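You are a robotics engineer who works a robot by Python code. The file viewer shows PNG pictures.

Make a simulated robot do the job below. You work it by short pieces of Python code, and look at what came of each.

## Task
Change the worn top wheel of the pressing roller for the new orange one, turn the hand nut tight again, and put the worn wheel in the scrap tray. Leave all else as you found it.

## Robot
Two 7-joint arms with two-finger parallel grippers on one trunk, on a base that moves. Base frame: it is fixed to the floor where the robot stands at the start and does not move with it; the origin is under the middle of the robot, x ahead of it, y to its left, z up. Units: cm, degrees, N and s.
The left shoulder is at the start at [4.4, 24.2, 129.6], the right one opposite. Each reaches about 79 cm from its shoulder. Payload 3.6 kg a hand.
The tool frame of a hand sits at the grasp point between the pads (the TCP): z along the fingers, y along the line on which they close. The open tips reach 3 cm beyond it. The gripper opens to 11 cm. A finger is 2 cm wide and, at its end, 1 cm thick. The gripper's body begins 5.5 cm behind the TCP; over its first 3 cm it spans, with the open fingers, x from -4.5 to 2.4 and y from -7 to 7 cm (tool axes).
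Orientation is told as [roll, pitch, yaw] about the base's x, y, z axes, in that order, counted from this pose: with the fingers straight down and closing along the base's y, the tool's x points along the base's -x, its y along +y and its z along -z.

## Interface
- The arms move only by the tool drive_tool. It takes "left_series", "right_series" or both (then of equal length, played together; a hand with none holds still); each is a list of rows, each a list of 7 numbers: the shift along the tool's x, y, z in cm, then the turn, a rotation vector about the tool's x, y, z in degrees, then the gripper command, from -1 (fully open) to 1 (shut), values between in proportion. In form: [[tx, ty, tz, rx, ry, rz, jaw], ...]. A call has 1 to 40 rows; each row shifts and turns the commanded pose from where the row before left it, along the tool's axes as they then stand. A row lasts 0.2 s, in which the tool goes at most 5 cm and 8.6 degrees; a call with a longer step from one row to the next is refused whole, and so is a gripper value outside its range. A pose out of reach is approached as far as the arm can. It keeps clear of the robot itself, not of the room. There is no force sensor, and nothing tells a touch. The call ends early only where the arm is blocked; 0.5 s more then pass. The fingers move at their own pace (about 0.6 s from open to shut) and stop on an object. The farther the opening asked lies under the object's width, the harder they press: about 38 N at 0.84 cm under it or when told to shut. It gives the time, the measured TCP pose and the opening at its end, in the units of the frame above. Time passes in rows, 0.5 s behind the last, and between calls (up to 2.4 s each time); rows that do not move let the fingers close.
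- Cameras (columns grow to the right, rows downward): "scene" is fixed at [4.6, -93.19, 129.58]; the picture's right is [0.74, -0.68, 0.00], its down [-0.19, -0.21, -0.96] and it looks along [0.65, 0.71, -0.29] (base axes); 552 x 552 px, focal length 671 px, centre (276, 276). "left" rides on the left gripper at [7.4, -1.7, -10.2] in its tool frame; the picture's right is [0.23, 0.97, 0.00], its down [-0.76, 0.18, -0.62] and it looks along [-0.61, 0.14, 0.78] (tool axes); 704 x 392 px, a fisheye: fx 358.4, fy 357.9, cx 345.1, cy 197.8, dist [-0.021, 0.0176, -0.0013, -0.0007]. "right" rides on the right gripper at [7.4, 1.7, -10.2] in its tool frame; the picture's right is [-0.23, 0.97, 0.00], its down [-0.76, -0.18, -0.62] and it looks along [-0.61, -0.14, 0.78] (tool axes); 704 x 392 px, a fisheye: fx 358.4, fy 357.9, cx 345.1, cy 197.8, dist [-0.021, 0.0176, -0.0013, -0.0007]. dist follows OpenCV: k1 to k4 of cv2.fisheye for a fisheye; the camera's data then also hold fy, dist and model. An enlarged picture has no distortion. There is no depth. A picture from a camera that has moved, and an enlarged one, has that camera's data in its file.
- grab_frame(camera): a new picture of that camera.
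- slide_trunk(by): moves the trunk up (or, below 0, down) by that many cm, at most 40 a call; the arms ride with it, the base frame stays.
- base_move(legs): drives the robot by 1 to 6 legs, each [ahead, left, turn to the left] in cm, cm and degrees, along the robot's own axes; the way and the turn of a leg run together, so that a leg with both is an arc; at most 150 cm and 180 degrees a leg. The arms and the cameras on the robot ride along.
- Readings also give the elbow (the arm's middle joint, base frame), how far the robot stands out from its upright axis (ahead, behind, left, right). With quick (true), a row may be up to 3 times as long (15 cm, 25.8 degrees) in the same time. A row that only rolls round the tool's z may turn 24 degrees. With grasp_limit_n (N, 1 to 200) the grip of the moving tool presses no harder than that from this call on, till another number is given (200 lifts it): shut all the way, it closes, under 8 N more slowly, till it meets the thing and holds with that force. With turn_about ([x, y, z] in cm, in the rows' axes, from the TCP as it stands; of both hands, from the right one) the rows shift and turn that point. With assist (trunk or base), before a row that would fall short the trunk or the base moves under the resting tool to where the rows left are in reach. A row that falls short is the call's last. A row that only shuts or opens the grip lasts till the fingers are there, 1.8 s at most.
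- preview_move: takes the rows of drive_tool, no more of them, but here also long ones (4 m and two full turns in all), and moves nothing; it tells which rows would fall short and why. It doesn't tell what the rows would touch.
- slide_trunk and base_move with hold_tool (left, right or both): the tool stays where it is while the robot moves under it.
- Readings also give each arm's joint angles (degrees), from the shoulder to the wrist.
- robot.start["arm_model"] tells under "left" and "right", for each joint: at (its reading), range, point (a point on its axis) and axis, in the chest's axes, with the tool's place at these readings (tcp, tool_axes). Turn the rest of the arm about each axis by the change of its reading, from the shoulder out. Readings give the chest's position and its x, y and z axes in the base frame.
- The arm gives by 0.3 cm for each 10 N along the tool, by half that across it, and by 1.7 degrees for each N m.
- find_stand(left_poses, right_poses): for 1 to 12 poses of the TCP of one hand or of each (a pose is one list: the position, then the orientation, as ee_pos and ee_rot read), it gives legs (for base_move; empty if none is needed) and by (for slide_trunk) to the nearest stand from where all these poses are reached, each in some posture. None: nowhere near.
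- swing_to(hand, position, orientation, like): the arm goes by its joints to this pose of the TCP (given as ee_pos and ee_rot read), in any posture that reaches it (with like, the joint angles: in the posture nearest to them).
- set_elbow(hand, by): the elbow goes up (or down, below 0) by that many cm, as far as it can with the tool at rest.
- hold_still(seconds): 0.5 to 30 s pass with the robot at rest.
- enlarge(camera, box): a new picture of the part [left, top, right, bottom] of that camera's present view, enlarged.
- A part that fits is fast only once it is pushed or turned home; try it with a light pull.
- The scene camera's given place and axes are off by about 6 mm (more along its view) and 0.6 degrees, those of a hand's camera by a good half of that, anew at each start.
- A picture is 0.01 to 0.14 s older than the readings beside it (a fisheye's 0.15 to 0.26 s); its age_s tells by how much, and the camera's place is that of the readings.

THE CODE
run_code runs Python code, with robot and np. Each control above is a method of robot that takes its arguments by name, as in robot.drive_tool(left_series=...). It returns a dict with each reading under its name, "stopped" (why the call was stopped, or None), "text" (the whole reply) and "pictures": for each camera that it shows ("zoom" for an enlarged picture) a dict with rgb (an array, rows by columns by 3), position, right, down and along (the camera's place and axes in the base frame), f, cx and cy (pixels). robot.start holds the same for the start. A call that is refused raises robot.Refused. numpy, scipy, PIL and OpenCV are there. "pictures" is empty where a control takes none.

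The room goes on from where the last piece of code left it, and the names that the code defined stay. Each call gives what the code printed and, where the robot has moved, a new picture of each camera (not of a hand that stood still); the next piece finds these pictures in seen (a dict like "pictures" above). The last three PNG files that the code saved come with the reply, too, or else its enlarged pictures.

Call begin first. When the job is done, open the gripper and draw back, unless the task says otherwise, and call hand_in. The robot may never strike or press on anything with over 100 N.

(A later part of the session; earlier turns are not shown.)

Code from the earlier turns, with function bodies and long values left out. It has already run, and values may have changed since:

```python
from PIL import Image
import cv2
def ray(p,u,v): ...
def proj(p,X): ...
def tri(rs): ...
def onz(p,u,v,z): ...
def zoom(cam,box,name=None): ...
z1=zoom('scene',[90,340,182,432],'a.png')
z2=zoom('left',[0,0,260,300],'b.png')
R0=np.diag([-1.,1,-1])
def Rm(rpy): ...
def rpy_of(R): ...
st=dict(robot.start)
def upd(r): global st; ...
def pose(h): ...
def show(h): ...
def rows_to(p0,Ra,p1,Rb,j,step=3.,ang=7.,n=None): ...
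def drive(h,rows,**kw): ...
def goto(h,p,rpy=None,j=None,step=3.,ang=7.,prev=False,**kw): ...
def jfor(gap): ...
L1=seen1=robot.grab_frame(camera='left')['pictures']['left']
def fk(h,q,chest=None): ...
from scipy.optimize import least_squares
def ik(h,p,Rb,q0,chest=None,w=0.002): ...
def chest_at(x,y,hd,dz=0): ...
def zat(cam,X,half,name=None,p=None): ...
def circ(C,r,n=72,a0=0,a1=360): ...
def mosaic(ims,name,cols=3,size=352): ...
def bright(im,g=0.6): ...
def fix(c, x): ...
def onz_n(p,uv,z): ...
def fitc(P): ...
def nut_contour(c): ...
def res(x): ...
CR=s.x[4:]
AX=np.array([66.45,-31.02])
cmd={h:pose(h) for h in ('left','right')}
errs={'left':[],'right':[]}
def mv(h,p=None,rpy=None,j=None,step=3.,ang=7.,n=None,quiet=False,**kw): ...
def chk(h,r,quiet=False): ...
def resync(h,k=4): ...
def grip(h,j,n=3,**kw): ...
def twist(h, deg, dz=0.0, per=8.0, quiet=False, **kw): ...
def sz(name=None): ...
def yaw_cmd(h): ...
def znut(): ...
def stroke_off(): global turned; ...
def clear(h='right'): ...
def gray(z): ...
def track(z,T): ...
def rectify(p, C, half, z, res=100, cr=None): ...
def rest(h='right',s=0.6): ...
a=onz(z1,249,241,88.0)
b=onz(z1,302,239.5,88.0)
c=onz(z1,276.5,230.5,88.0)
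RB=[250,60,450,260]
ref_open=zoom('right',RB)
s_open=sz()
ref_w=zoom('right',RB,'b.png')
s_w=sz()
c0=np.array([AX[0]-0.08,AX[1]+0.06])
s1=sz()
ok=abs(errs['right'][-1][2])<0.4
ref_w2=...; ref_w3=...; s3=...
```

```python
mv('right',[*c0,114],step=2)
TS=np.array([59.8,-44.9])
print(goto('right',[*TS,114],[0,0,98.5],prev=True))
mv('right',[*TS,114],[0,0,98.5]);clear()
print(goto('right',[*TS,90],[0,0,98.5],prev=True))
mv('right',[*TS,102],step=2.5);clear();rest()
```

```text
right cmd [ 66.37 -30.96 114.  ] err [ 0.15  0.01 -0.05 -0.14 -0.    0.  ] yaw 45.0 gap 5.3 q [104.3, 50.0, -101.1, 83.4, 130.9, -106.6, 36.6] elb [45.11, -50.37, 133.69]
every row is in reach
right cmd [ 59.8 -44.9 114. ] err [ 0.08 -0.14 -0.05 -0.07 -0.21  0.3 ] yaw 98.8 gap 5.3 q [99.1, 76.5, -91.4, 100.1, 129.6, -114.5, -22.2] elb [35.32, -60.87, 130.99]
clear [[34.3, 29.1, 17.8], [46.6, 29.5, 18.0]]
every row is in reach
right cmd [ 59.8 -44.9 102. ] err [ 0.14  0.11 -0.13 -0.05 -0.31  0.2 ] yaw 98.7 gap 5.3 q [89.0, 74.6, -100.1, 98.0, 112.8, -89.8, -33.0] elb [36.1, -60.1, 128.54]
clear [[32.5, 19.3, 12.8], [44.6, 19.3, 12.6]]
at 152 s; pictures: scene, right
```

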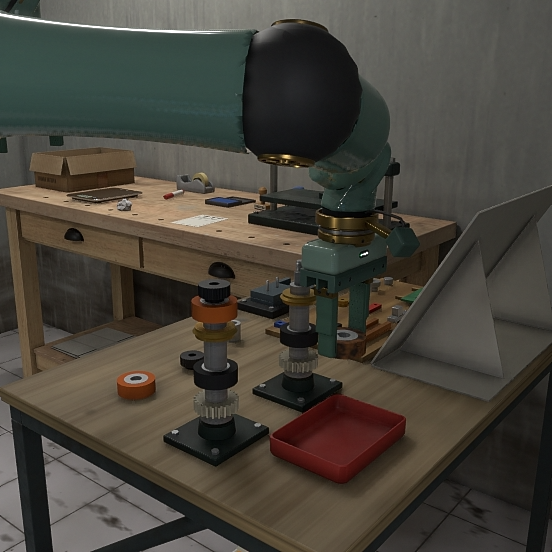

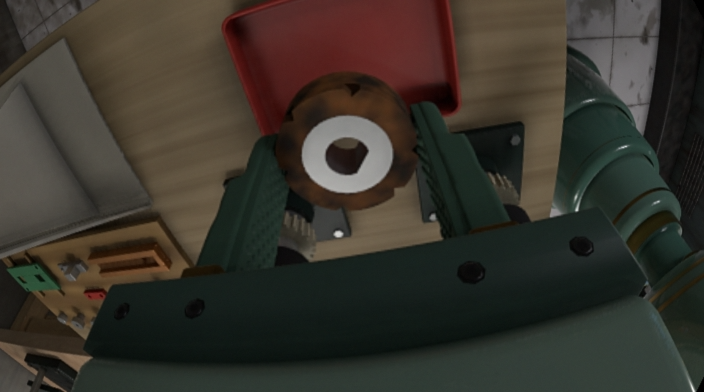

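```python
pp=fix(seen['right'],CR)
print([onz(pp,*uv,88.5).round(1) for uv in [(222,20),(460,110),(445,0)]])
mv('right',[*TS,95],step=2);clear()
mv('right',[*TS,90.8],step=1.2);clear();rest()
box=[296,382,388,474]
z0=zoom('scene',box,'b.png');u,v=proj(z0,[*TS,89.3])[0].astype(int);print(u,v)
T=gray(z0)[v-50:v+70,u-10:u+95]
last=track(z0,T);zc=90.8
for i in range(8):
    zc-=0.25
    mv('right',[*TS,zc],quiet=True);z=zoom('scene',box);t=track(z,T);print(zc,st['right_ee_pos'],t,t[1]-last[1])
    if t[1]-last[1]<4: break
    last=t
Image.fromarray(z['rgb']).save('a.png')
```

```text
[array([ 67.9, -49.1,  88.5]), array([ 51.8, -41. ,  88.5]), array([ 53.2, -49.2,  88.5])]
right cmd [ 59.8 -44.9  95. ] err [ 0.19 -0.06 -0.16 -0.07 -0.21  0.2 ] yaw 98.7 gap 5.3 q [79.7, 70.6, -101.2, 92.1, 105.6, -77.5, -38.3] elb [37.87, -59.16, 126.05]
clear [[30.7, 14.9, 12.9], [42.2, 14.8, 12.7]]
right cmd [ 59.8 -44.9  90.8] err [ 0.05  0.03 -0.17 -0.07 -0.21  0.2 ] yaw 98.7 gap 5.3 q [74.4, 67.3, -101.6, 87.6, 102.2, -70.8, -40.9] elb [38.49, -57.88, 124.3]
clear [[29.2, 13.1, 12.7], [40.3, 13.1, 12.6]]
278 236
90.55 [60.01, -44.91, 90.56] [270.86 197.82   0.99] 11.8187255859375
90.3 [59.94, -44.93, 90.11] [269.67 211.75   0.99] 13.9288330078125
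90.05 [59.91, -44.89, 90.07] [269.87 218.57   0.98] 6.8201904296875
89.8 [59.92, -44.8, 89.7] [265.08 227.56   0.98] 8.990447998046875
89.55 [59.92, -44.81, 89.7] [265.71 227.64   0.98] 0.0855712890625
at 158 s; pictures: scene, right, b.png, a.png
```

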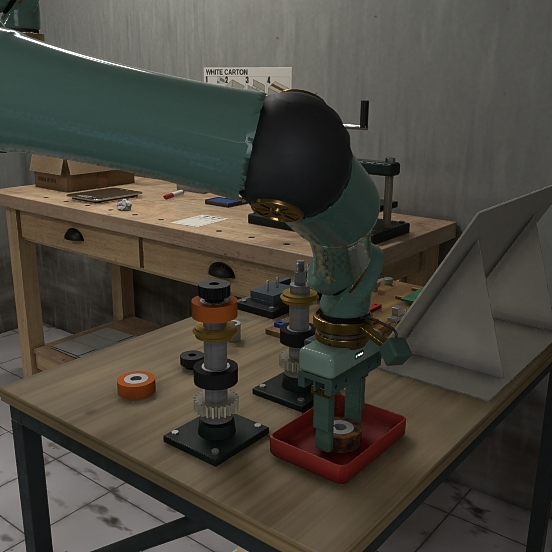

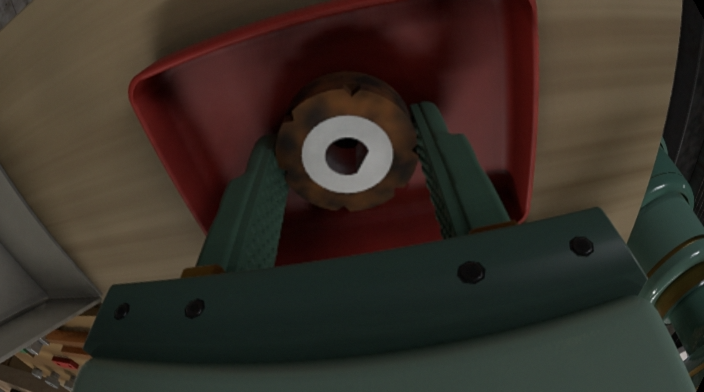

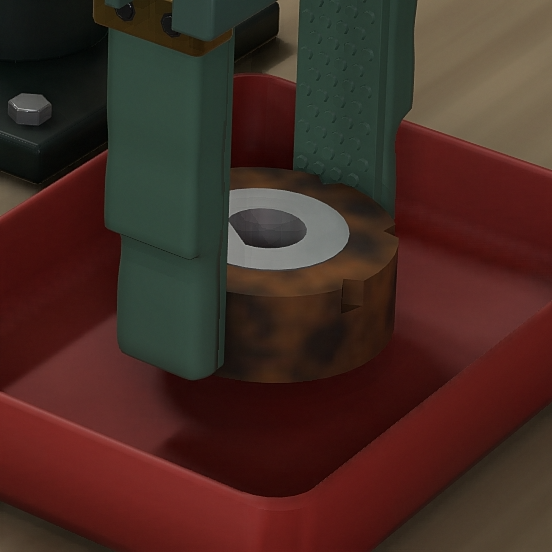

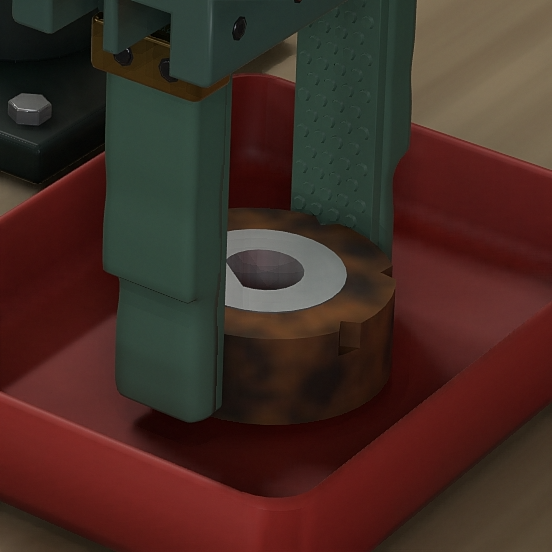

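```python
mv('right',[*TS,96],step=1.5);clear()
mv('right',[*TS,114],step=3);clear()
cmd['left']=pose('left')
print(goto('left',[36,26,122],[0,0,-50],prev=True))
mv('left',[36,26,122],[0,0,-50])
WS=np.array([54.,-5.])
print(goto('right',[*WS,114],[0,0,98.5],prev=True))
```

```text
right cmd [ 59.8 -44.9  96. ] err [ 0.14  0.02 -0.04 -0.05 -0.31  0.2 ] yaw 98.7 gap 5.3 q [79.4, 71.4, -99.0, 93.5, 106.2, -80.0, -37.0] elb [37.48, -59.27, 126.01]
clear [[30.9, 15.1, 12.6], [42.5, 15.1, 12.5]]
right cmd [ 59.8 -44.9 114. ] err [ 0.07 -0.12 -0.03  0.03 -0.2   0.2 ] yaw 98.7 gap 5.3 q [101.2, 76.5, -92.9, 100.3, 130.3, -114.8, -21.6] elb [35.4, -60.64, 130.85]
clear [[33.9, 29.1, 17.8], [46.3, 29.4, 17.8]]
every row is in reach
left cmd [ 36.  26. 122.] err [ 0.    0.16  0.02 -0.51 -0.17 -0.2 ] yaw -50.2 gap 10.99 q [115.6, 65.8, -93.7, 119.0, 149.0, -123.4, 31.9] elb [12.43, 42.17, 135.37]
every row is in reach
at 163 s; pictures: scene, right, left
```

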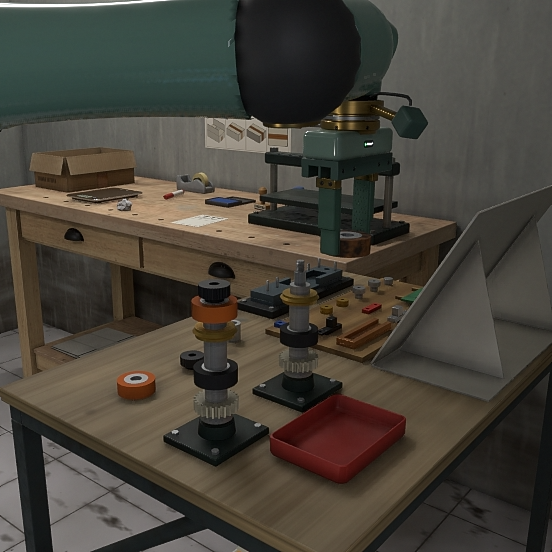

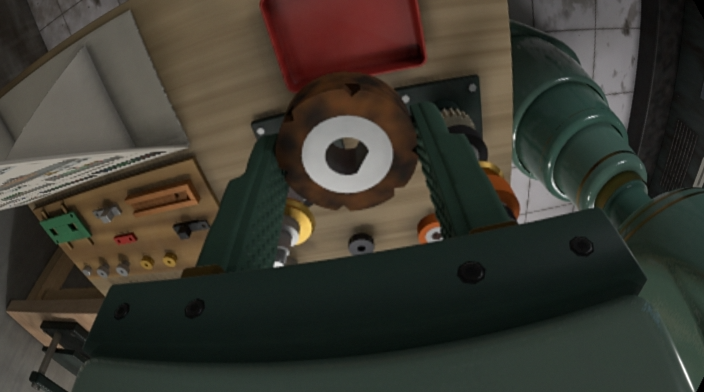

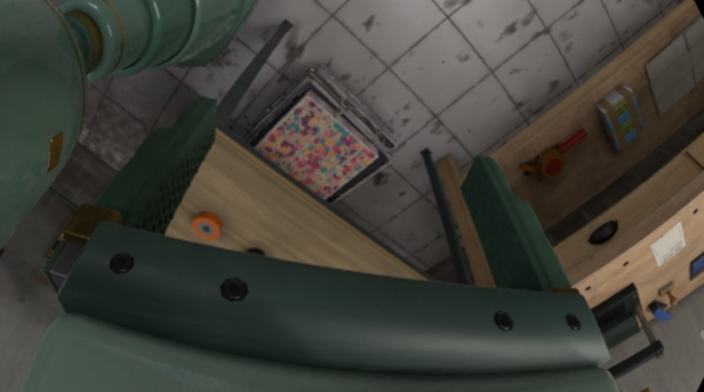

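```python
mv('right',[57,-25,115],[0,0,98.5]);mv('right',[*WS,112],[0,0,98.5]);clear()
print(goto('right',[*WS,89.5],[0,0,98.5],prev=True))
mv('right',[*WS,99],step=2.5);clear();rest()
```

```text
right cmd [ 57. -25. 115.] err [-0.09 -0.02 -0.21 -0.07 -0.21  0.2 ] yaw 98.7 gap 5.3 q [104.2, 51.8, -96.3, 107.4, 131.7, -109.3, 7.0] elb [44.43, -50.93, 133.59]
right cmd [ 54.  -5. 112.] err [-0.15 -0.22 -0.35  0.04 -0.3   0.1 ] yaw 98.6 gap 5.3 q [100.3, 18.2, -97.2, 90.5, 127.8, -102.3, 20.0] elb [49.15, -34.1, 132.95]
clear [[26.3, 26.3, 28.0], [30.5, 29.6, 28.2]]
every row is in reach
right cmd [54. -5. 99.] err [ 0.1  -0.08 -0.2  -0.07 -0.21  0.2 ] yaw 98.7 gap 5.3 q [85.1, 16.4, -100.2, 85.3, 109.7, -91.9, 14.4] elb [48.76, -32.81, 124.7]
clear [[18.4, 17.4, 26.1], [23.7, 21.9, 26.1]]
at 169 s; pictures: scene, right
```

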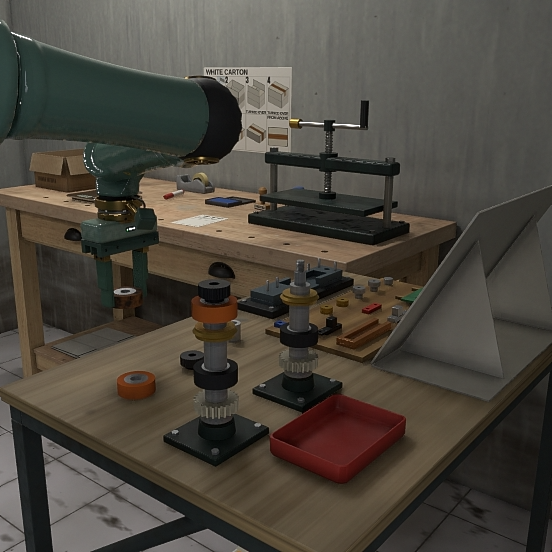

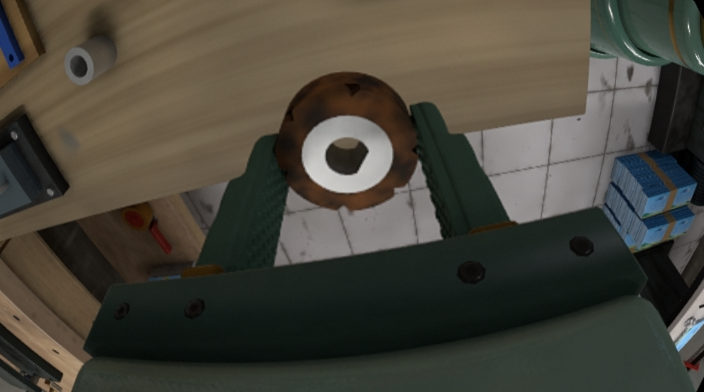

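```python
upd(robot.set_elbow(hand='right',by=6));show('right');clear()
rest();resync('right',1)
mv('right',[*WS,94],[0,0,98.5],step=2);clear()
mv('right',[*WS,90.2],step=1.2);clear();rest();resync('right',3)
mv('right',[*WS,90.0],[0,0,98.5])
box=[85,318,177,410]
z0=zoom('scene',box,'b.png');u,v=proj(z0,[*WS,88.5])[0].astype(int);print(u,v)
T=gray(z0)[v-40:v+50,u-10:u+75]
last=track(z0,T);zc=90.0
for i in range(6):
    zc-=0.22
    mv('right',[*WS,zc],quiet=True);z=zoom('scene',box);t=track(z,T);print(zc,st['right_ee_pos'],t,t[1]-last[1])
    if t[1]-last[1]<3.5: break
    last=t
Image.fromarray(z['rgb']).save('a.png');clear()
```

```text
right [53.96, -5.07, 98.98] [-0.2, 0.0, 98.7] gap 5.3 q [98.1, 11.8, -119.2, 85.3, 117.6, -73.3, 7.7] elb [48.9, -30.63, 130.83] t 169.9
clear [[24.6, 22.2, 26.2], [28.8, 25.1, 26.2]]
resync [-0.03 -0.07  0.   -0.07 -0.21  0.2 ]
right cmd [54. -5. 94.] err [-0.04  0.14 -0.18 -0.07 -0.21  0.2 ] yaw 98.7 gap 5.3 q [91.4, 9.8, -120.2, 80.1, 112.3, -70.0, 5.9] elb [48.75, -29.31, 127.13]
clear [[21.0, 18.8, 26.3], [25.9, 22.6, 26.4]]
right cmd [54.  -5.  90.2] err [-0.17  0.02 -0.11 -0.07 -0.21  0.2 ] yaw 98.7 gap 5.3 q [87.6, 8.3, -121.9, 76.2, 109.5, -66.6, 4.0] elb [48.03, -28.78, 124.56]
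clear [[18.6, 16.5, 26.1], [24.1, 21.0, 26.2]]
resync [-0.11  0.06 -0.13 -0.07 -0.21  0.2 ]
right cmd [54. -5. 90.] err [ 0.03  0.06 -0.04  0.27  0.24 -0.5 ] yaw 98.0 gap 5.3 q [87.2, 8.5, -121.5, 75.4, 110.0, -66.5, 3.3] elb [48.35, -28.81, 124.51]
265 168
89.78 [54.07, -4.99, 89.76] [254.64 134.9    1.  ] 6.900177001953125
89.56 [54.08, -4.91, 89.49] [256.33 143.22   0.99] 8.322982788085938
89.34 [54.13, -4.96, 89.3] [257.05 147.56   0.98] 4.3362884521484375
89.12 [54.11, -4.96, 89.29] [256.98 147.88   0.99] 0.3173828125
clear [[17.9, 15.9, 26.1], [23.7, 20.6, 26.1]]
at 176 s; pictures: scene, right, b.png, a.png
```

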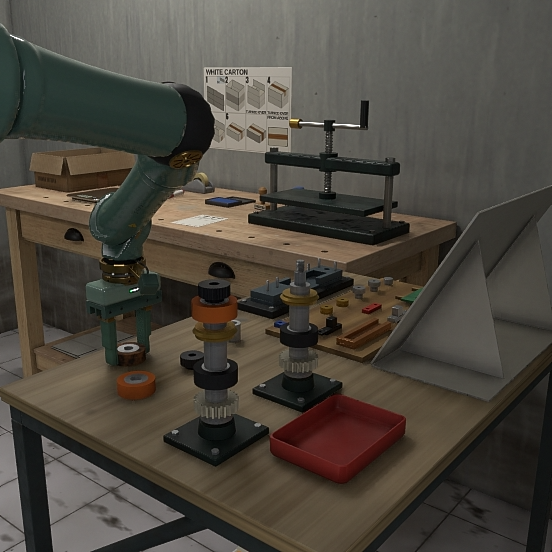

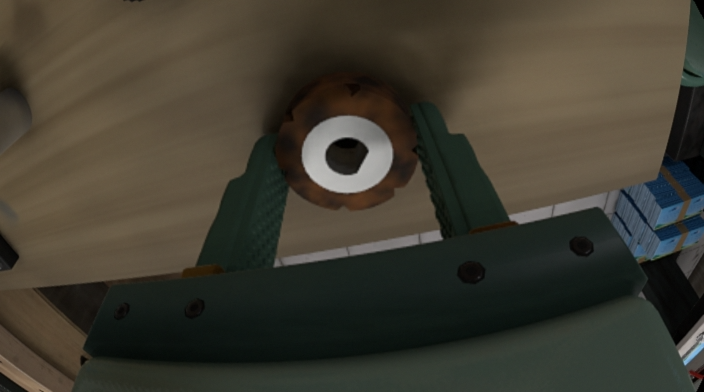

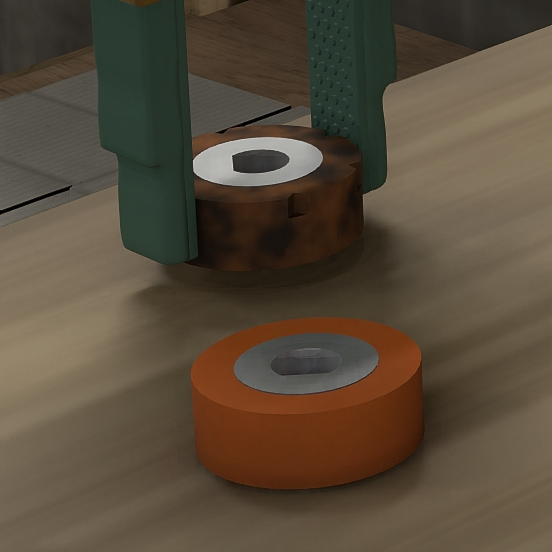

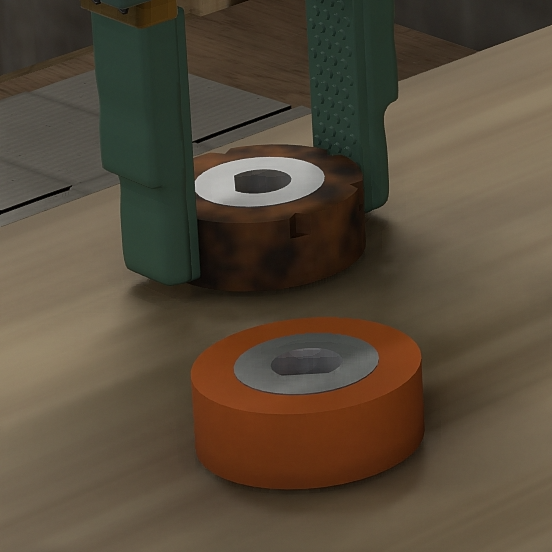

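```python
mv('right',[*WS,89.32],quiet=True)
grip('right',jfor(5.9),n=2);grip('right',jfor(8.5),n=2)
mv('right',[*WS,97],step=2);clear()
NW=np.array([48.85,-15.5])
print(goto('right',[*NW,97],[0,0,180.5],prev=True))
mv('right',[52,-9,99],[0,0,180.5]);clear()
upd(robot.set_elbow(hand='right',by=4));show('right');clear()
mv('right',[*NW,96],[0,0,180.5],step=2);clear();rest()
zn=zat('right',[*NW,88],70,'a.png')
Image.fromarray(rectify(zn,NW,3,88,130)).save('b.png')
```

```text
right cmd [54.   -5.   89.32] err [ 0.12  0.03 -0.07  0.38  0.16 -0.5 ] yaw 98.0 gap 5.87 q [86.3, 8.2, -121.5, 74.5, 109.4, -66.2, 2.9] elb [48.45, -28.63, 124.06]
right cmd [54.   -5.   89.32] err [ 0.09 -0.01  0.    0.28  0.14 -0.5 ] yaw 98.0 gap 8.47 q [86.2, 8.3, -121.5, 74.6, 109.4, -66.2, 2.9] elb [48.45, -28.63, 124.06]
right cmd [54. -5. 97.] err [ 0.17  0.05  0.09  0.4   0.06 -0.5 ] yaw 98.0 gap 8.47 q [96.0, 11.3, -119.8, 83.5, 116.1, -71.6, 6.8] elb [49.13, -29.91, 129.51]
clear [[23.3, 20.8, 26.1], [27.6, 24.0, 26.1]]
every row is in reach
right cmd [52. -9. 99.] err [-0.01 -0.16  0.1  -0.    0.3  -0.2 ] yaw -179.7 gap 8.47 q [92.5, 22.7, -110.2, 96.8, 110.2, -82.4, -66.7] elb [49.35, -36.28, 128.29]
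clear [[21.9, 18.6, 21.7], [26.7, 22.6, 23.4]]
right [52.13, -9.13, 99.05] [-0.1, -0.3, -179.9] gap 8.47 q [101.9, 18.3, -122.7, 96.9, 114.5, -69.6, -71.0] elb [49.37, -34.08, 132.39] t 183.0
clear [[25.8, 21.0, 21.8], [30.1, 24.2, 23.5]]
right cmd [ 48.85 -15.5   96.  ] err [ 0.02  0.04  0.03  0.1   0.3  -0.4 ] yaw -179.9 gap 8.47 q [100.8, 27.9, -127.5, 110.0, 101.9, -65.3, -65.5] elb [49.01, -39.35, 131.73]
clear [[25.3, 15.8, 15.2], [30.2, 21.4, 20.7]]
at 185 s; pictures: scene, right, a.png, b.png
```

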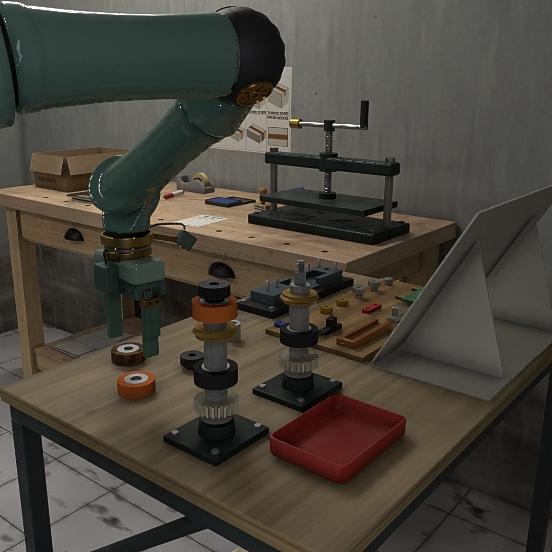

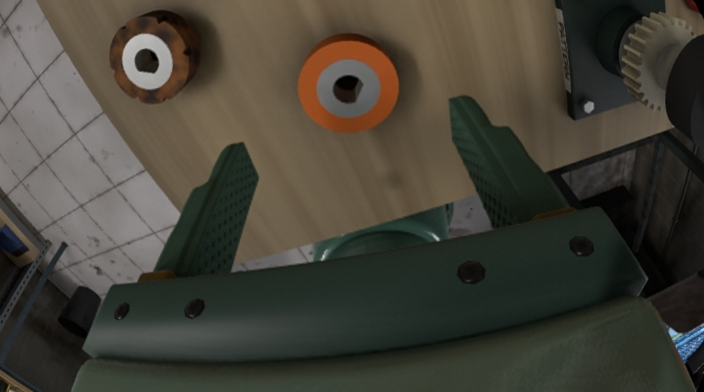

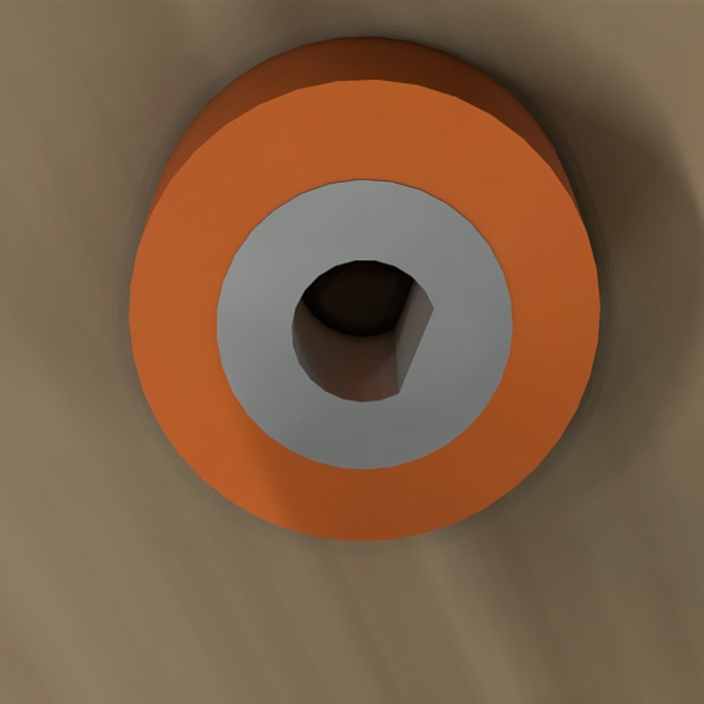

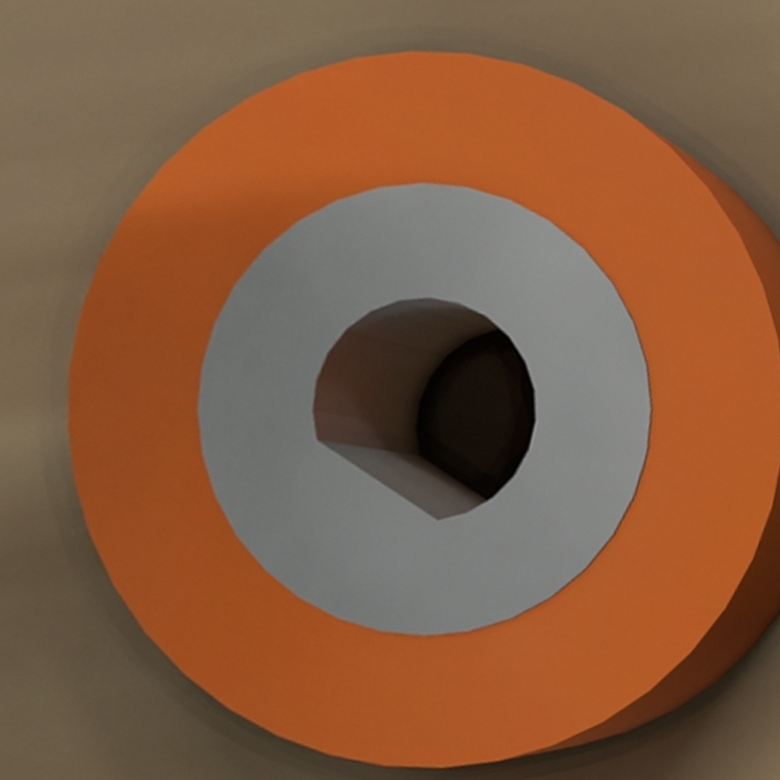

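```python
NW=np.array([49.115,-15.65])
resync('right',3)
mv('right',[*NW,92],[0,0,182.6],step=1.5);clear();rest();resync('right',2)
mv('right',[*NW,89.45],[0,0,182.6],step=0.8);clear();rest()
def toolcam(z):
    # camera data in the tool frame (turned so that it is like yaw 0, fingers down), free of reading noise
    d=dict(z);Rt=R0
    d['position']=Rt@np.array([7.4,1.7,-10.2])
    Rc=np.stack([robot.start['pictures']['right'][k] for k in ('right','down','along')],1)
    Rs=Rm(robot.start['right_ee_rot']);Rc=Rt@Rs.T@Rc
    d['right'],d['down'],d['along']=Rc.T
    return d
def hand_view(z,depth,half=2.2,res=160): return rectify(toolcam(z),[0,0],half,-depth,res)
zg=zoom('right',RB)
Image.fromarray(np.hstack([hand_view(ref_w3,1.37),hand_view(zg,1.37)])).save('a.png')
```

```text
resync [ 0.02 -0.01  0.06  0.06  0.3  -0.33]
right cmd [ 49.12 -15.65  92.  ] err [ 0.09  0.02  0.   -0.2   0.09  0.2 ] yaw -177.2 gap 8.47 q [94.9, 26.5, -128.1, 105.5, 96.5, -63.0, -68.5] elb [49.0, -38.88, 128.62]
clear [[22.3, 12.9, 15.2], [27.5, 19.4, 20.5]]
resync [ 0.09  0.    0.02 -0.15 -0.01  0.15]
right cmd [ 49.12 -15.65  89.45] err [-0.09 -0.02 -0.11 -0.1  -0.1   0.1 ] yaw -177.3 gap 8.47 q [88.5, 27.1, -125.2, 102.1, 92.6, -64.3, -68.9] elb [48.54, -39.15, 125.71]
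clear [[19.4, 10.6, 15.1], [25.4, 18.0, 20.3]]
at 188 s; pictures: scene, right, a.png
```

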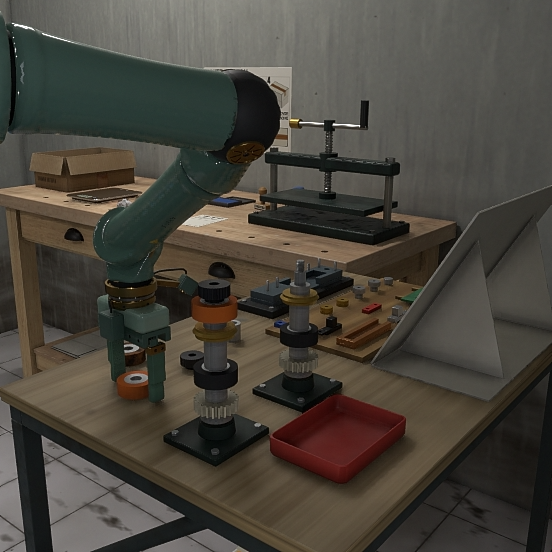

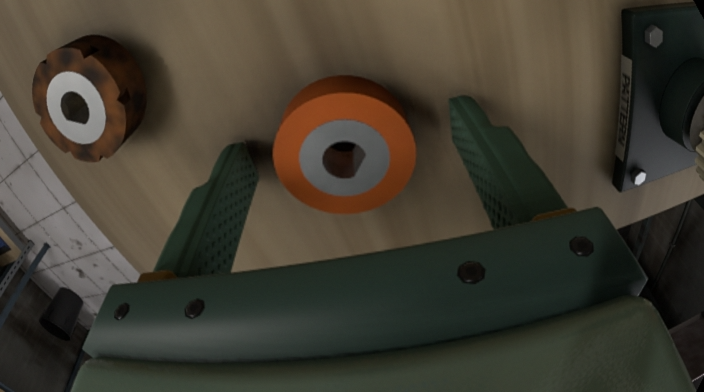

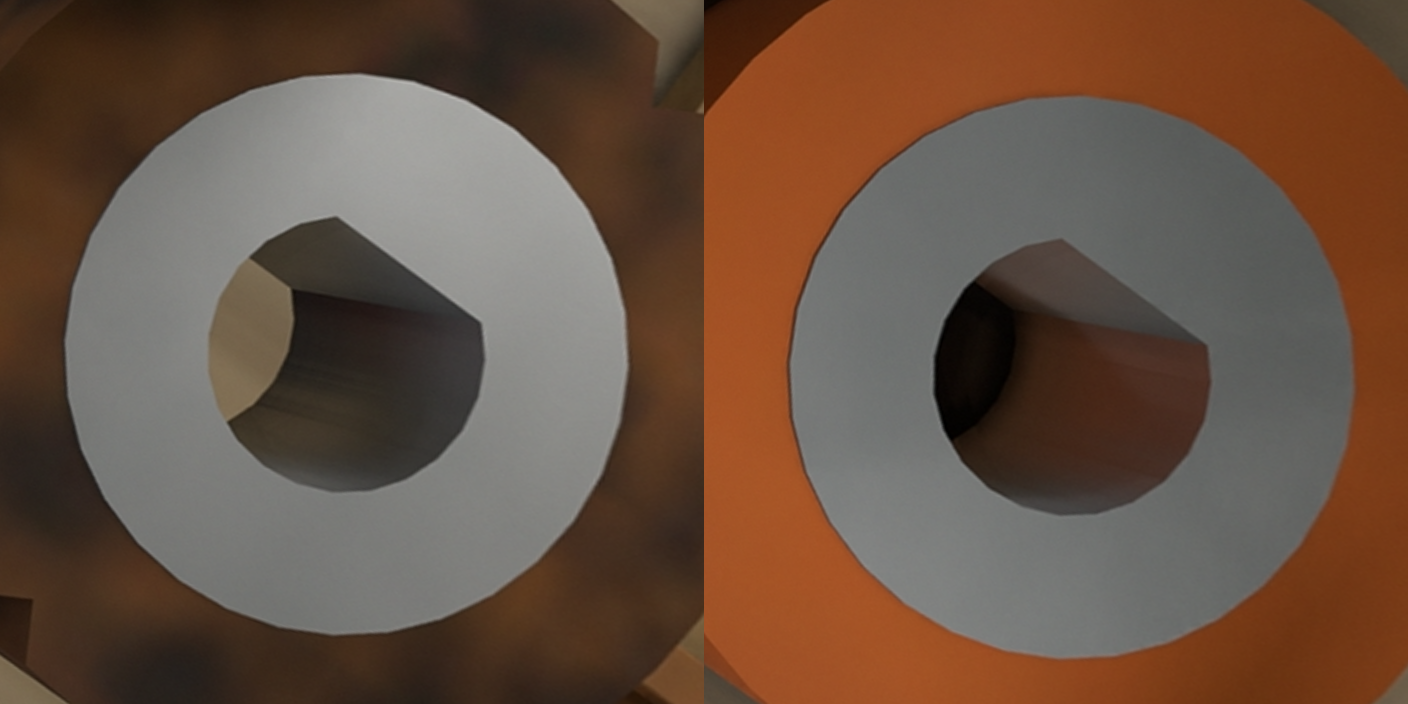

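```python
NW2=NW+[-0.137,0.138]
mv('right',[*NW2,89.5]);rest()
zg=zoom('right',RB)
grip('right',jfor(6.2),n=2);grip('right',1,n=4)
mv('right',[*NW2,92],step=0.8);rest()
zg2=zoom('right',RB)
Image.fromarray(np.hstack([hand_view(z,1.37) for z in (ref_w3,zg,zg2)])).save('a.png')
```

```text
right cmd [ 48.98 -15.51  89.5 ] err [ 0.01 -0.02 -0.02 -0.1  -0.1   0.1 ] yaw -177.3 gap 8.47 q [88.7, 26.8, -125.1, 102.4, 92.8, -64.5, -68.3] elb [48.88, -38.94, 125.47]
right cmd [ 48.98 -15.51  89.5 ] err [ 0.   -0.05 -0.07  0.2   0.11 -0.2 ] yaw -177.6 gap 6.16 q [88.6, 27.0, -125.0, 102.3, 92.9, -64.3, -68.6] elb [48.82, -39.08, 125.38]
right cmd [ 48.98 -15.51  89.5 ] err [ 0.03 -0.07 -0.04  0.4   0.02 -0.2 ] yaw -177.6 gap 5.24 q [88.6, 27.3, -125.0, 102.6, 92.3, -64.1, -68.3] elb [48.87, -39.02, 126.0]
right cmd [ 48.98 -15.51  92.  ] err [-0.03 -0.03 -0.15  0.4  -0.08 -0.2 ] yaw -177.6 gap 5.24 q [91.7, 28.3, -124.4, 105.7, 94.9, -66.0, -67.4] elb [48.93, -39.58, 127.32]
at 193 s; pictures: scene, right
```

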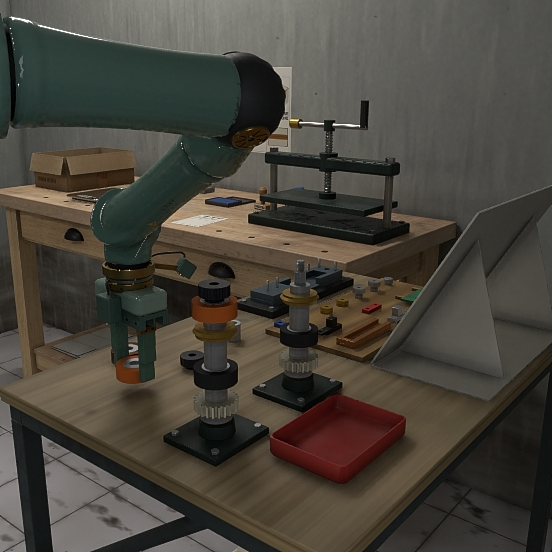

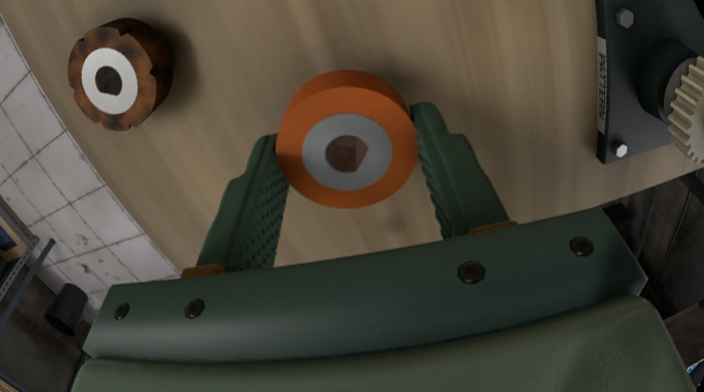

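```python
mv('right',[*NW2,114],step=3);clear()
mv('right',[58,-23,114],[0,0,115]);
mv('right',[*AX,113],[0,0,45]);clear();rest();resync('right',2)
mv('right',[*AX,111],[0,0,45],step=1);rest();resync('right',2)
mv('right',[*AX,109.7],[0,0,45],step=0.7);rest()
zg3=zoom('right',RB,'c.png');s4=sz()
Image.fromarray(np.hstack([hand_view(z,1.37) for z in (ref_w3,zg3)])).save('a.png')
Image.fromarray(np.hstack([bright(z['rgb']) for z in (s3,s4)])).save('b.png')
```

```text
right cmd [ 48.98 -15.51 114.  ] err [-0.03 -0.31 -0.07  0.2   0.11 -0.2 ] yaw -177.6 gap 5.24 q [120.3, 35.1, -115.5, 117.0, 130.5, -85.7, -67.8] elb [45.97, -43.5, 140.97]
clear [[32.9, 29.7, 19.6], [40.5, 33.2, 23.9]]
right cmd [ 58. -23. 114.] err [ 0.01 -0.25 -0.17  0.13 -0.05 -0.3 ] yaw 114.7 gap 5.24 q [123.7, 42.5, -124.9, 103.7, 133.8, -86.1, -23.1] elb [44.54, -47.37, 140.34]
right cmd [ 66.45 -31.02 113.  ] err [-0.01 -0.25 -0.09  0.    0.    0.  ] yaw 45.0 gap 5.24 q [118.9, 46.4, -125.0, 84.3, 135.9, -90.9, 27.2] elb [44.64, -49.39, 138.08]
clear [[32.2, 28.5, 18.5], [40.6, 25.5, 11.5]]
resync [-0.03 -0.24 -0.07 -0.07 -0.    0.1 ]
right cmd [ 66.45 -31.02 111.  ] err [ 0.05  0.21  0.01  0.14 -0.14 -0.3 ] yaw 44.7 gap 5.24 q [116.4, 46.3, -124.7, 84.3, 133.5, -88.0, 26.9] elb [44.77, -49.49, 136.9]
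resync [ 0.04  0.21  0.02  0.25 -0.25 -0.3 ]
right cmd [ 66.45 -31.02 109.7 ] err [-0.12 -0.12  0.06 -0.21  0.07  0.2 ] yaw 45.2 gap 5.24 q [114.8, 46.5, -124.7, 84.2, 132.3, -87.0, 26.1] elb [45.19, -48.9, 136.02]
at 204 s; pictures: scene, right, c.png, a.png, b.png
```

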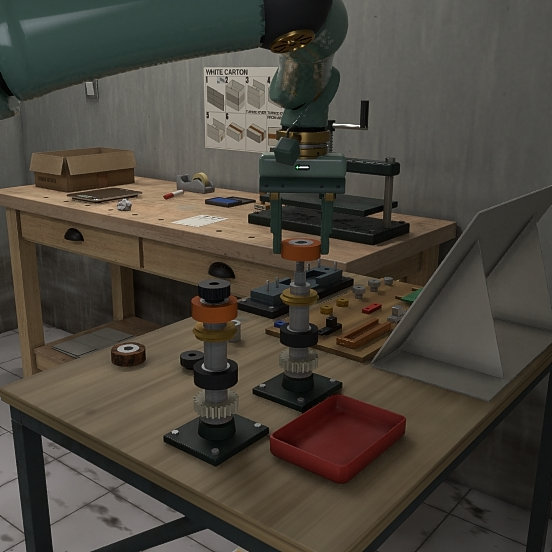

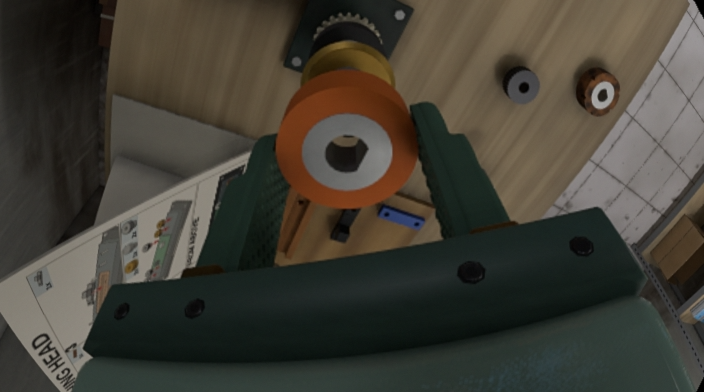

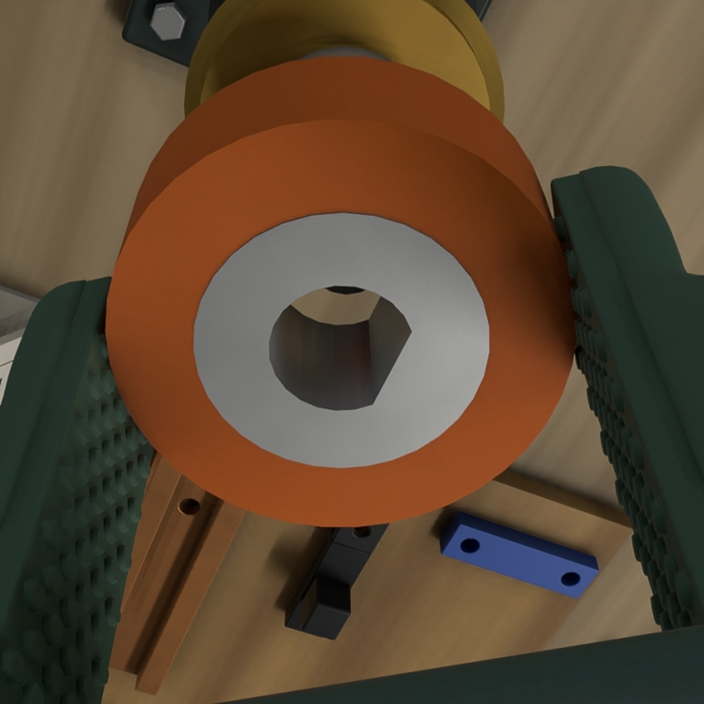

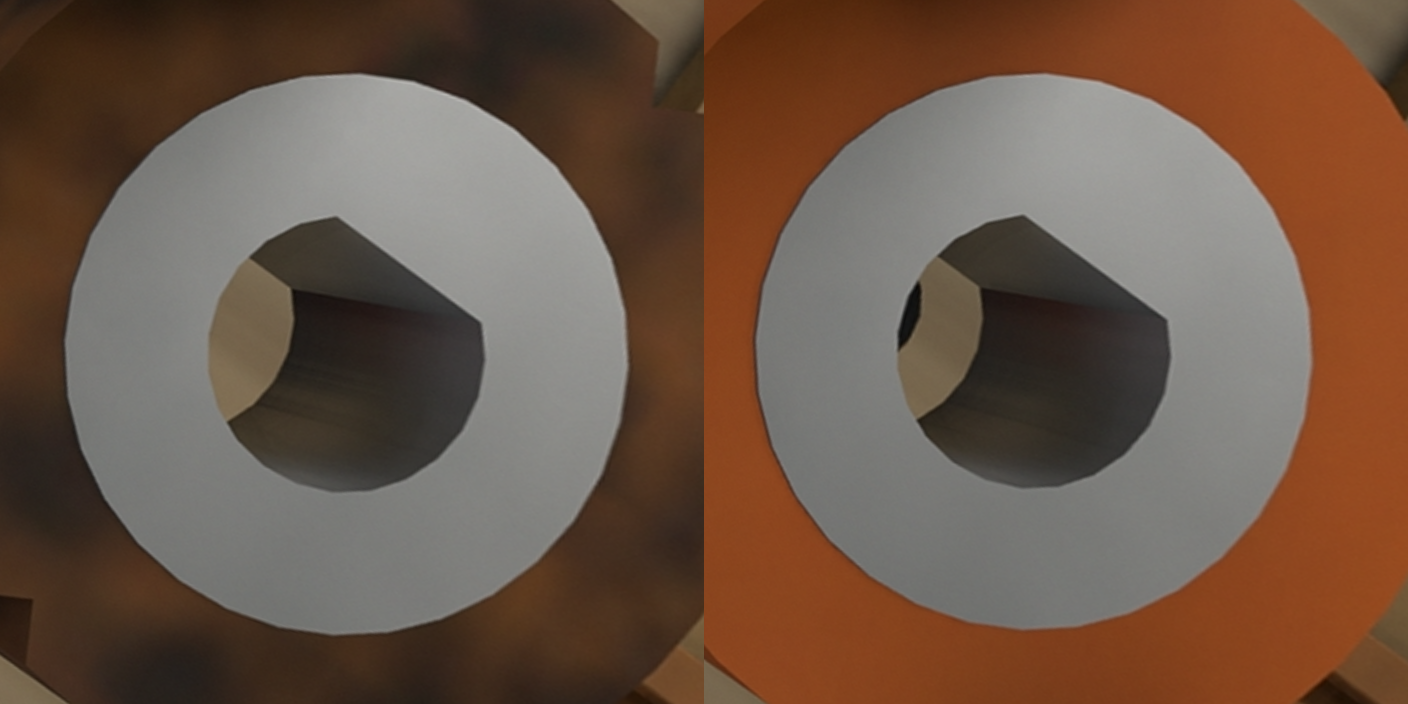

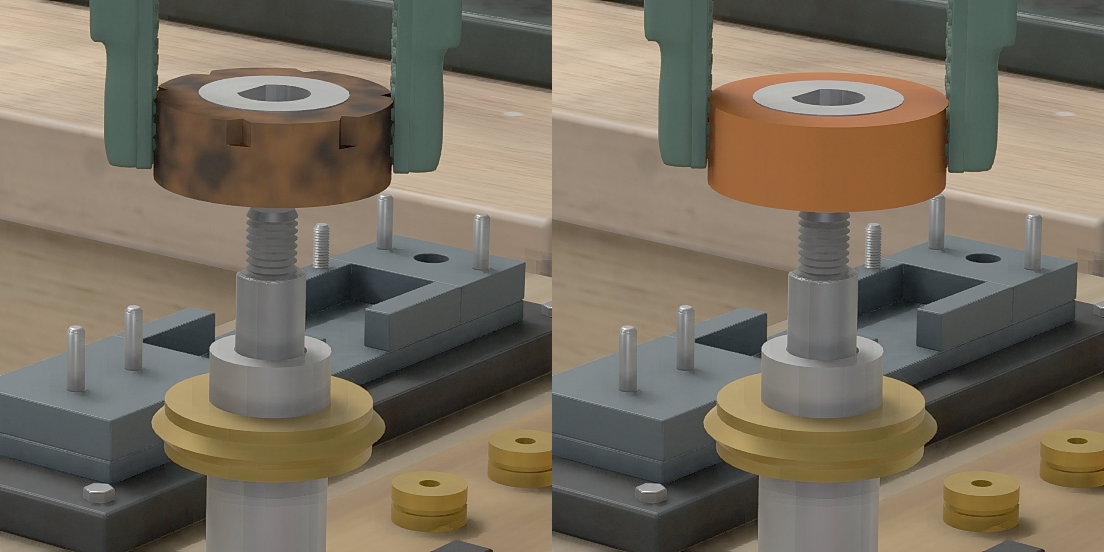

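```python
def brass_pts(z):
    hsv=cv2.cvtColor(cv2.GaussianBlur(z['rgb'],(0,0),1),cv2.COLOR_RGB2HSV)
    m=((hsv[...,0]>=17)&(hsv[...,0]<=28)&(hsv[...,1]>140)).astype(np.uint8)
    m=cv2.morphologyEx(m,cv2.MORPH_OPEN,np.ones((3,3),np.uint8));m[300:]=0
    cs,_=cv2.findContours(m,cv2.RETR_EXTERNAL,cv2.CHAIN_APPROX_NONE)
    c=np.vstack([k[:,0,:] for k in cs if cv2.contourArea(k)>200])
    h=cv2.convexHull(c)[:,0,:].astype(float)
    return h[h[:,1]>3]
def axis_in_hand(z,ztcp,zr=100.4,r=None):
    P=onz_n(fix(toolcam(z),CR),brass_pts(z),zr-ztcp)
    s=least_squares(lambda x:np.hypot(*(P[:,:2]-x[:2]).T)-(r or x[2]),[0,0,2.6],loss='cauchy',f_scale=0.015)
    return s.x.round(3),len(P),np.median(np.abs(s.fun)).round(3)
zg4=zoom('right',[260,10,440,190],'a.png')
for z,zt in ((ref_w,105.57),(ref_w2,108.15),(ref_w3,109.66),(zg3,109.69),(zg4,109.69)): print(axis_in_hand(z,zt),axis_in_hand(z,zt,r=2.7))
```

```text
(array([-0.1 ,  0.03,  2.73]), 47, np.float64(0.004)) (array([-0.15,  0.03,  2.6 ]), 47, np.float64(0.011))
(array([-0.02, -0.09,  2.74]), 27, np.float64(0.002)) (array([-0.09, -0.07,  2.6 ]), 27, np.float64(0.014))
(array([-0.03, -0.03,  2.73]), 27, np.float64(0.002)) (array([-0.09, -0.01,  2.6 ]), 27, np.float64(0.009))
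(array([0.1 , 0.01, 2.73]), 24, np.float64(0.002)) (array([0.04, 0.03, 2.6 ]), 24, np.float64(0.009))
(array([0.09, 0.01, 2.72]), 46, np.float64(0.006)) (array([0.05, 0.01, 2.6 ]), 46, np.float64(0.012))
at 204 s; pictures: a.png
```

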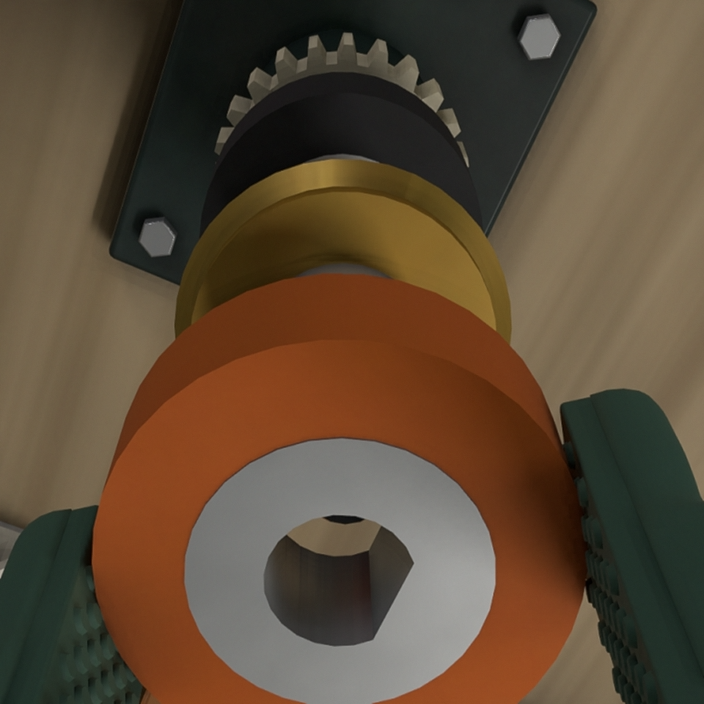

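```python
c1=AX+[0.085,0.141]
mv('right',[*(c1+[0,0.03]),109.4]);rest()
def where(zt=None):
    z=zoom('right',[260,10,440,190]);return axis_in_hand(z,zt or cmd['right'][0][2])[0]
print(where())
s=sz();u,v=proj(s,[*AX,108.0])[0];print(u,v)
def wheel_px(s):
    hsv=cv2.cvtColor(s['rgb'],cv2.COLOR_RGB2HSV)
    m=((hsv[...,0]>=5)&(hsv[...,0]<=15)&(hsv[...,1]>170)).astype(np.uint8)
    n,lab,stt,cen=cv2.connectedComponentsWithStats(m);k=1+np.argmax(stt[1:,4]);return cen[k].round(1)
last=wheel_px(s);zc=109.4;print(last)
while zc>107.85:
    zc-=0.3
    mv('right',[*(c1+[0,0.03]),zc],quiet=True);s=sz();t=wheel_px(s);print(round(zc,2),st['right_ee_pos'],t,t[1]-last[1])
    if t[1]-last[1]<5: break
    last=t
rest();print(where())
Image.fromarray(bright(sz()['rgb'])).save('a.png');zoom('right',RB,'b.png')
```

```text
right cmd [ 66.53 -30.85 109.4 ] err [-0.02 -0.05  0.06 -0.21  0.07  0.3 ] yaw 45.3 gap 5.24 q [114.3, 46.1, -124.6, 83.9, 132.0, -86.7, 26.1] elb [45.25, -48.99, 135.97]
[-0.11 -0.05  2.72]
285.7537279698522 98.49294575585492
[270.7 161.4]
109.1 [66.47, -30.94, 109.15] [269.9 174.5] 13.099999999999994
108.8 [66.57, -31.01, 108.75] [271.5 187.3] 12.800000000000011
108.5 [66.58, -30.99, 108.51] [273.3 200.7] 13.399999999999977
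108.2 [66.58, -30.98, 108.26] [268.9 212.1] 11.400000000000006
107.9 [66.52, -30.97, 107.92] [271.5 225.7] 13.599999999999994
107.6 [66.44, -31.01, 107.62] [267.9 237.9] 12.200000000000017
[-0.1  -0.09  2.73]
at 209 s; pictures: scene, right, a.png, b.png
```

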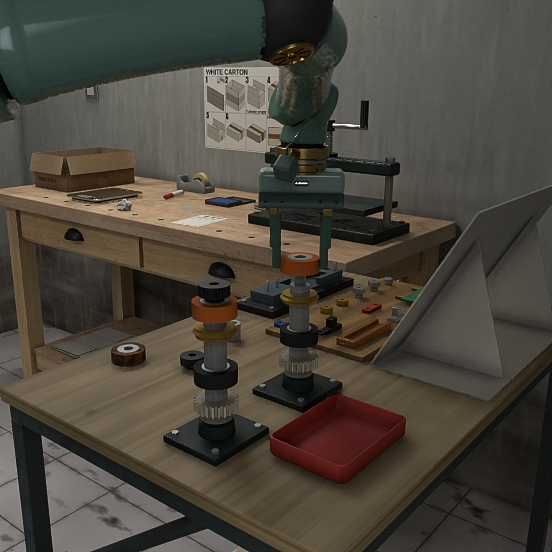

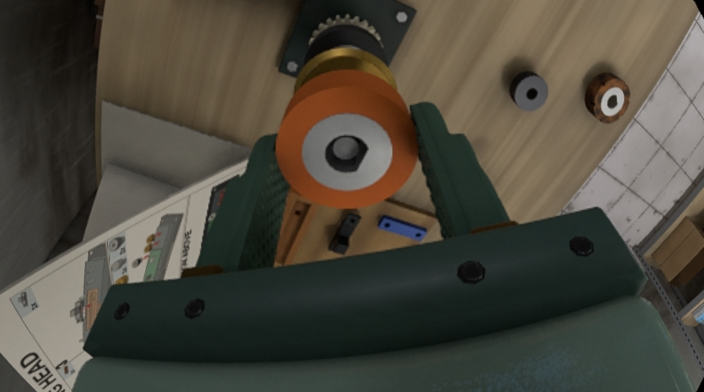

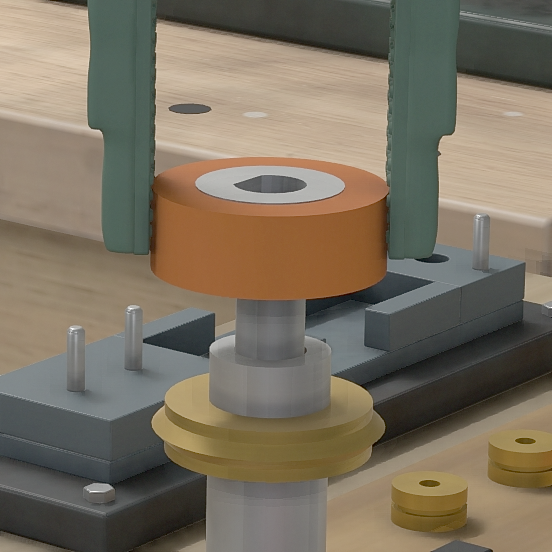

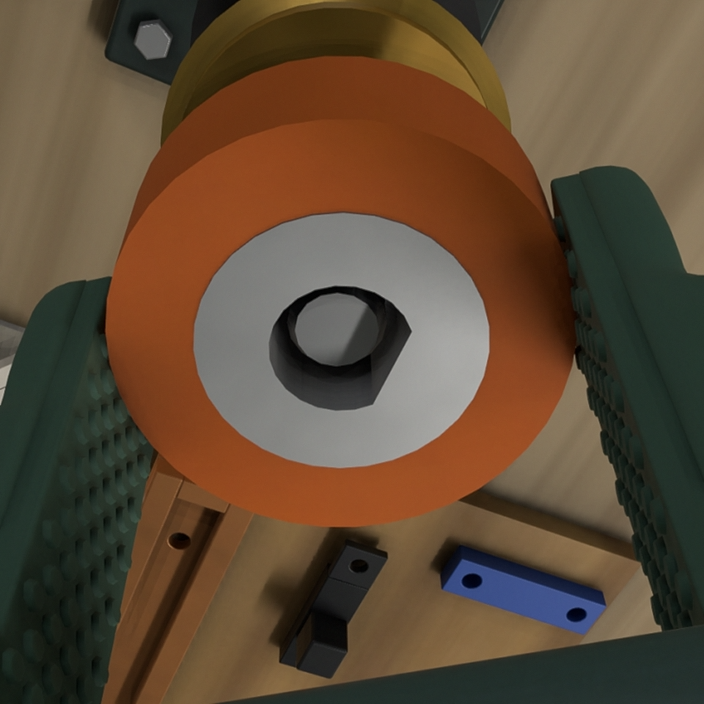

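```python
c2=c1+[0.0,-0.04]
last=wheel_px(sz());zc=107.6
while zc>105.5:
    zc-=0.25
    mv('right',[*c2,zc],quiet=True);s=sz();t=wheel_px(s);print(round(zc,2),st['right_ee_pos'],t,round(t[1]-last[1],1))
    if t[1]-last[1]<4: break
    last=t
rest();print(where())
Image.fromarray(np.hstack([bright(s_w['rgb']),bright(sz()['rgb'])])).save('a.png');zoom('right',RB,'b.png')
```

```text
107.35 [66.54, -30.91, 107.34] [269.8 248.3] 10.5
107.1 [66.57, -31.14, 107.21] [270.2 259.6] 11.3
106.85 [66.49, -31.07, 106.86] [269.  271.4] 11.8
106.6 [66.47, -30.93, 106.44] [269.8 285.4] 14.0
106.35 [66.48, -30.97, 106.33] [270.4 292.6] 7.2
106.1 [66.58, -31.03, 106.05] [270.2 303.5] 10.9
105.85 [66.46, -31.01, 105.84] [268.6 312.4] 8.9
105.6 [66.44, -31.06, 105.68] [268.1 321.1] 8.7
105.35 [66.44, -31.07, 105.67] [268.2 321.2] 0.1
[-0.22 -0.04  2.73]
at 214 s; pictures: scene, right, a.png, b.png
```

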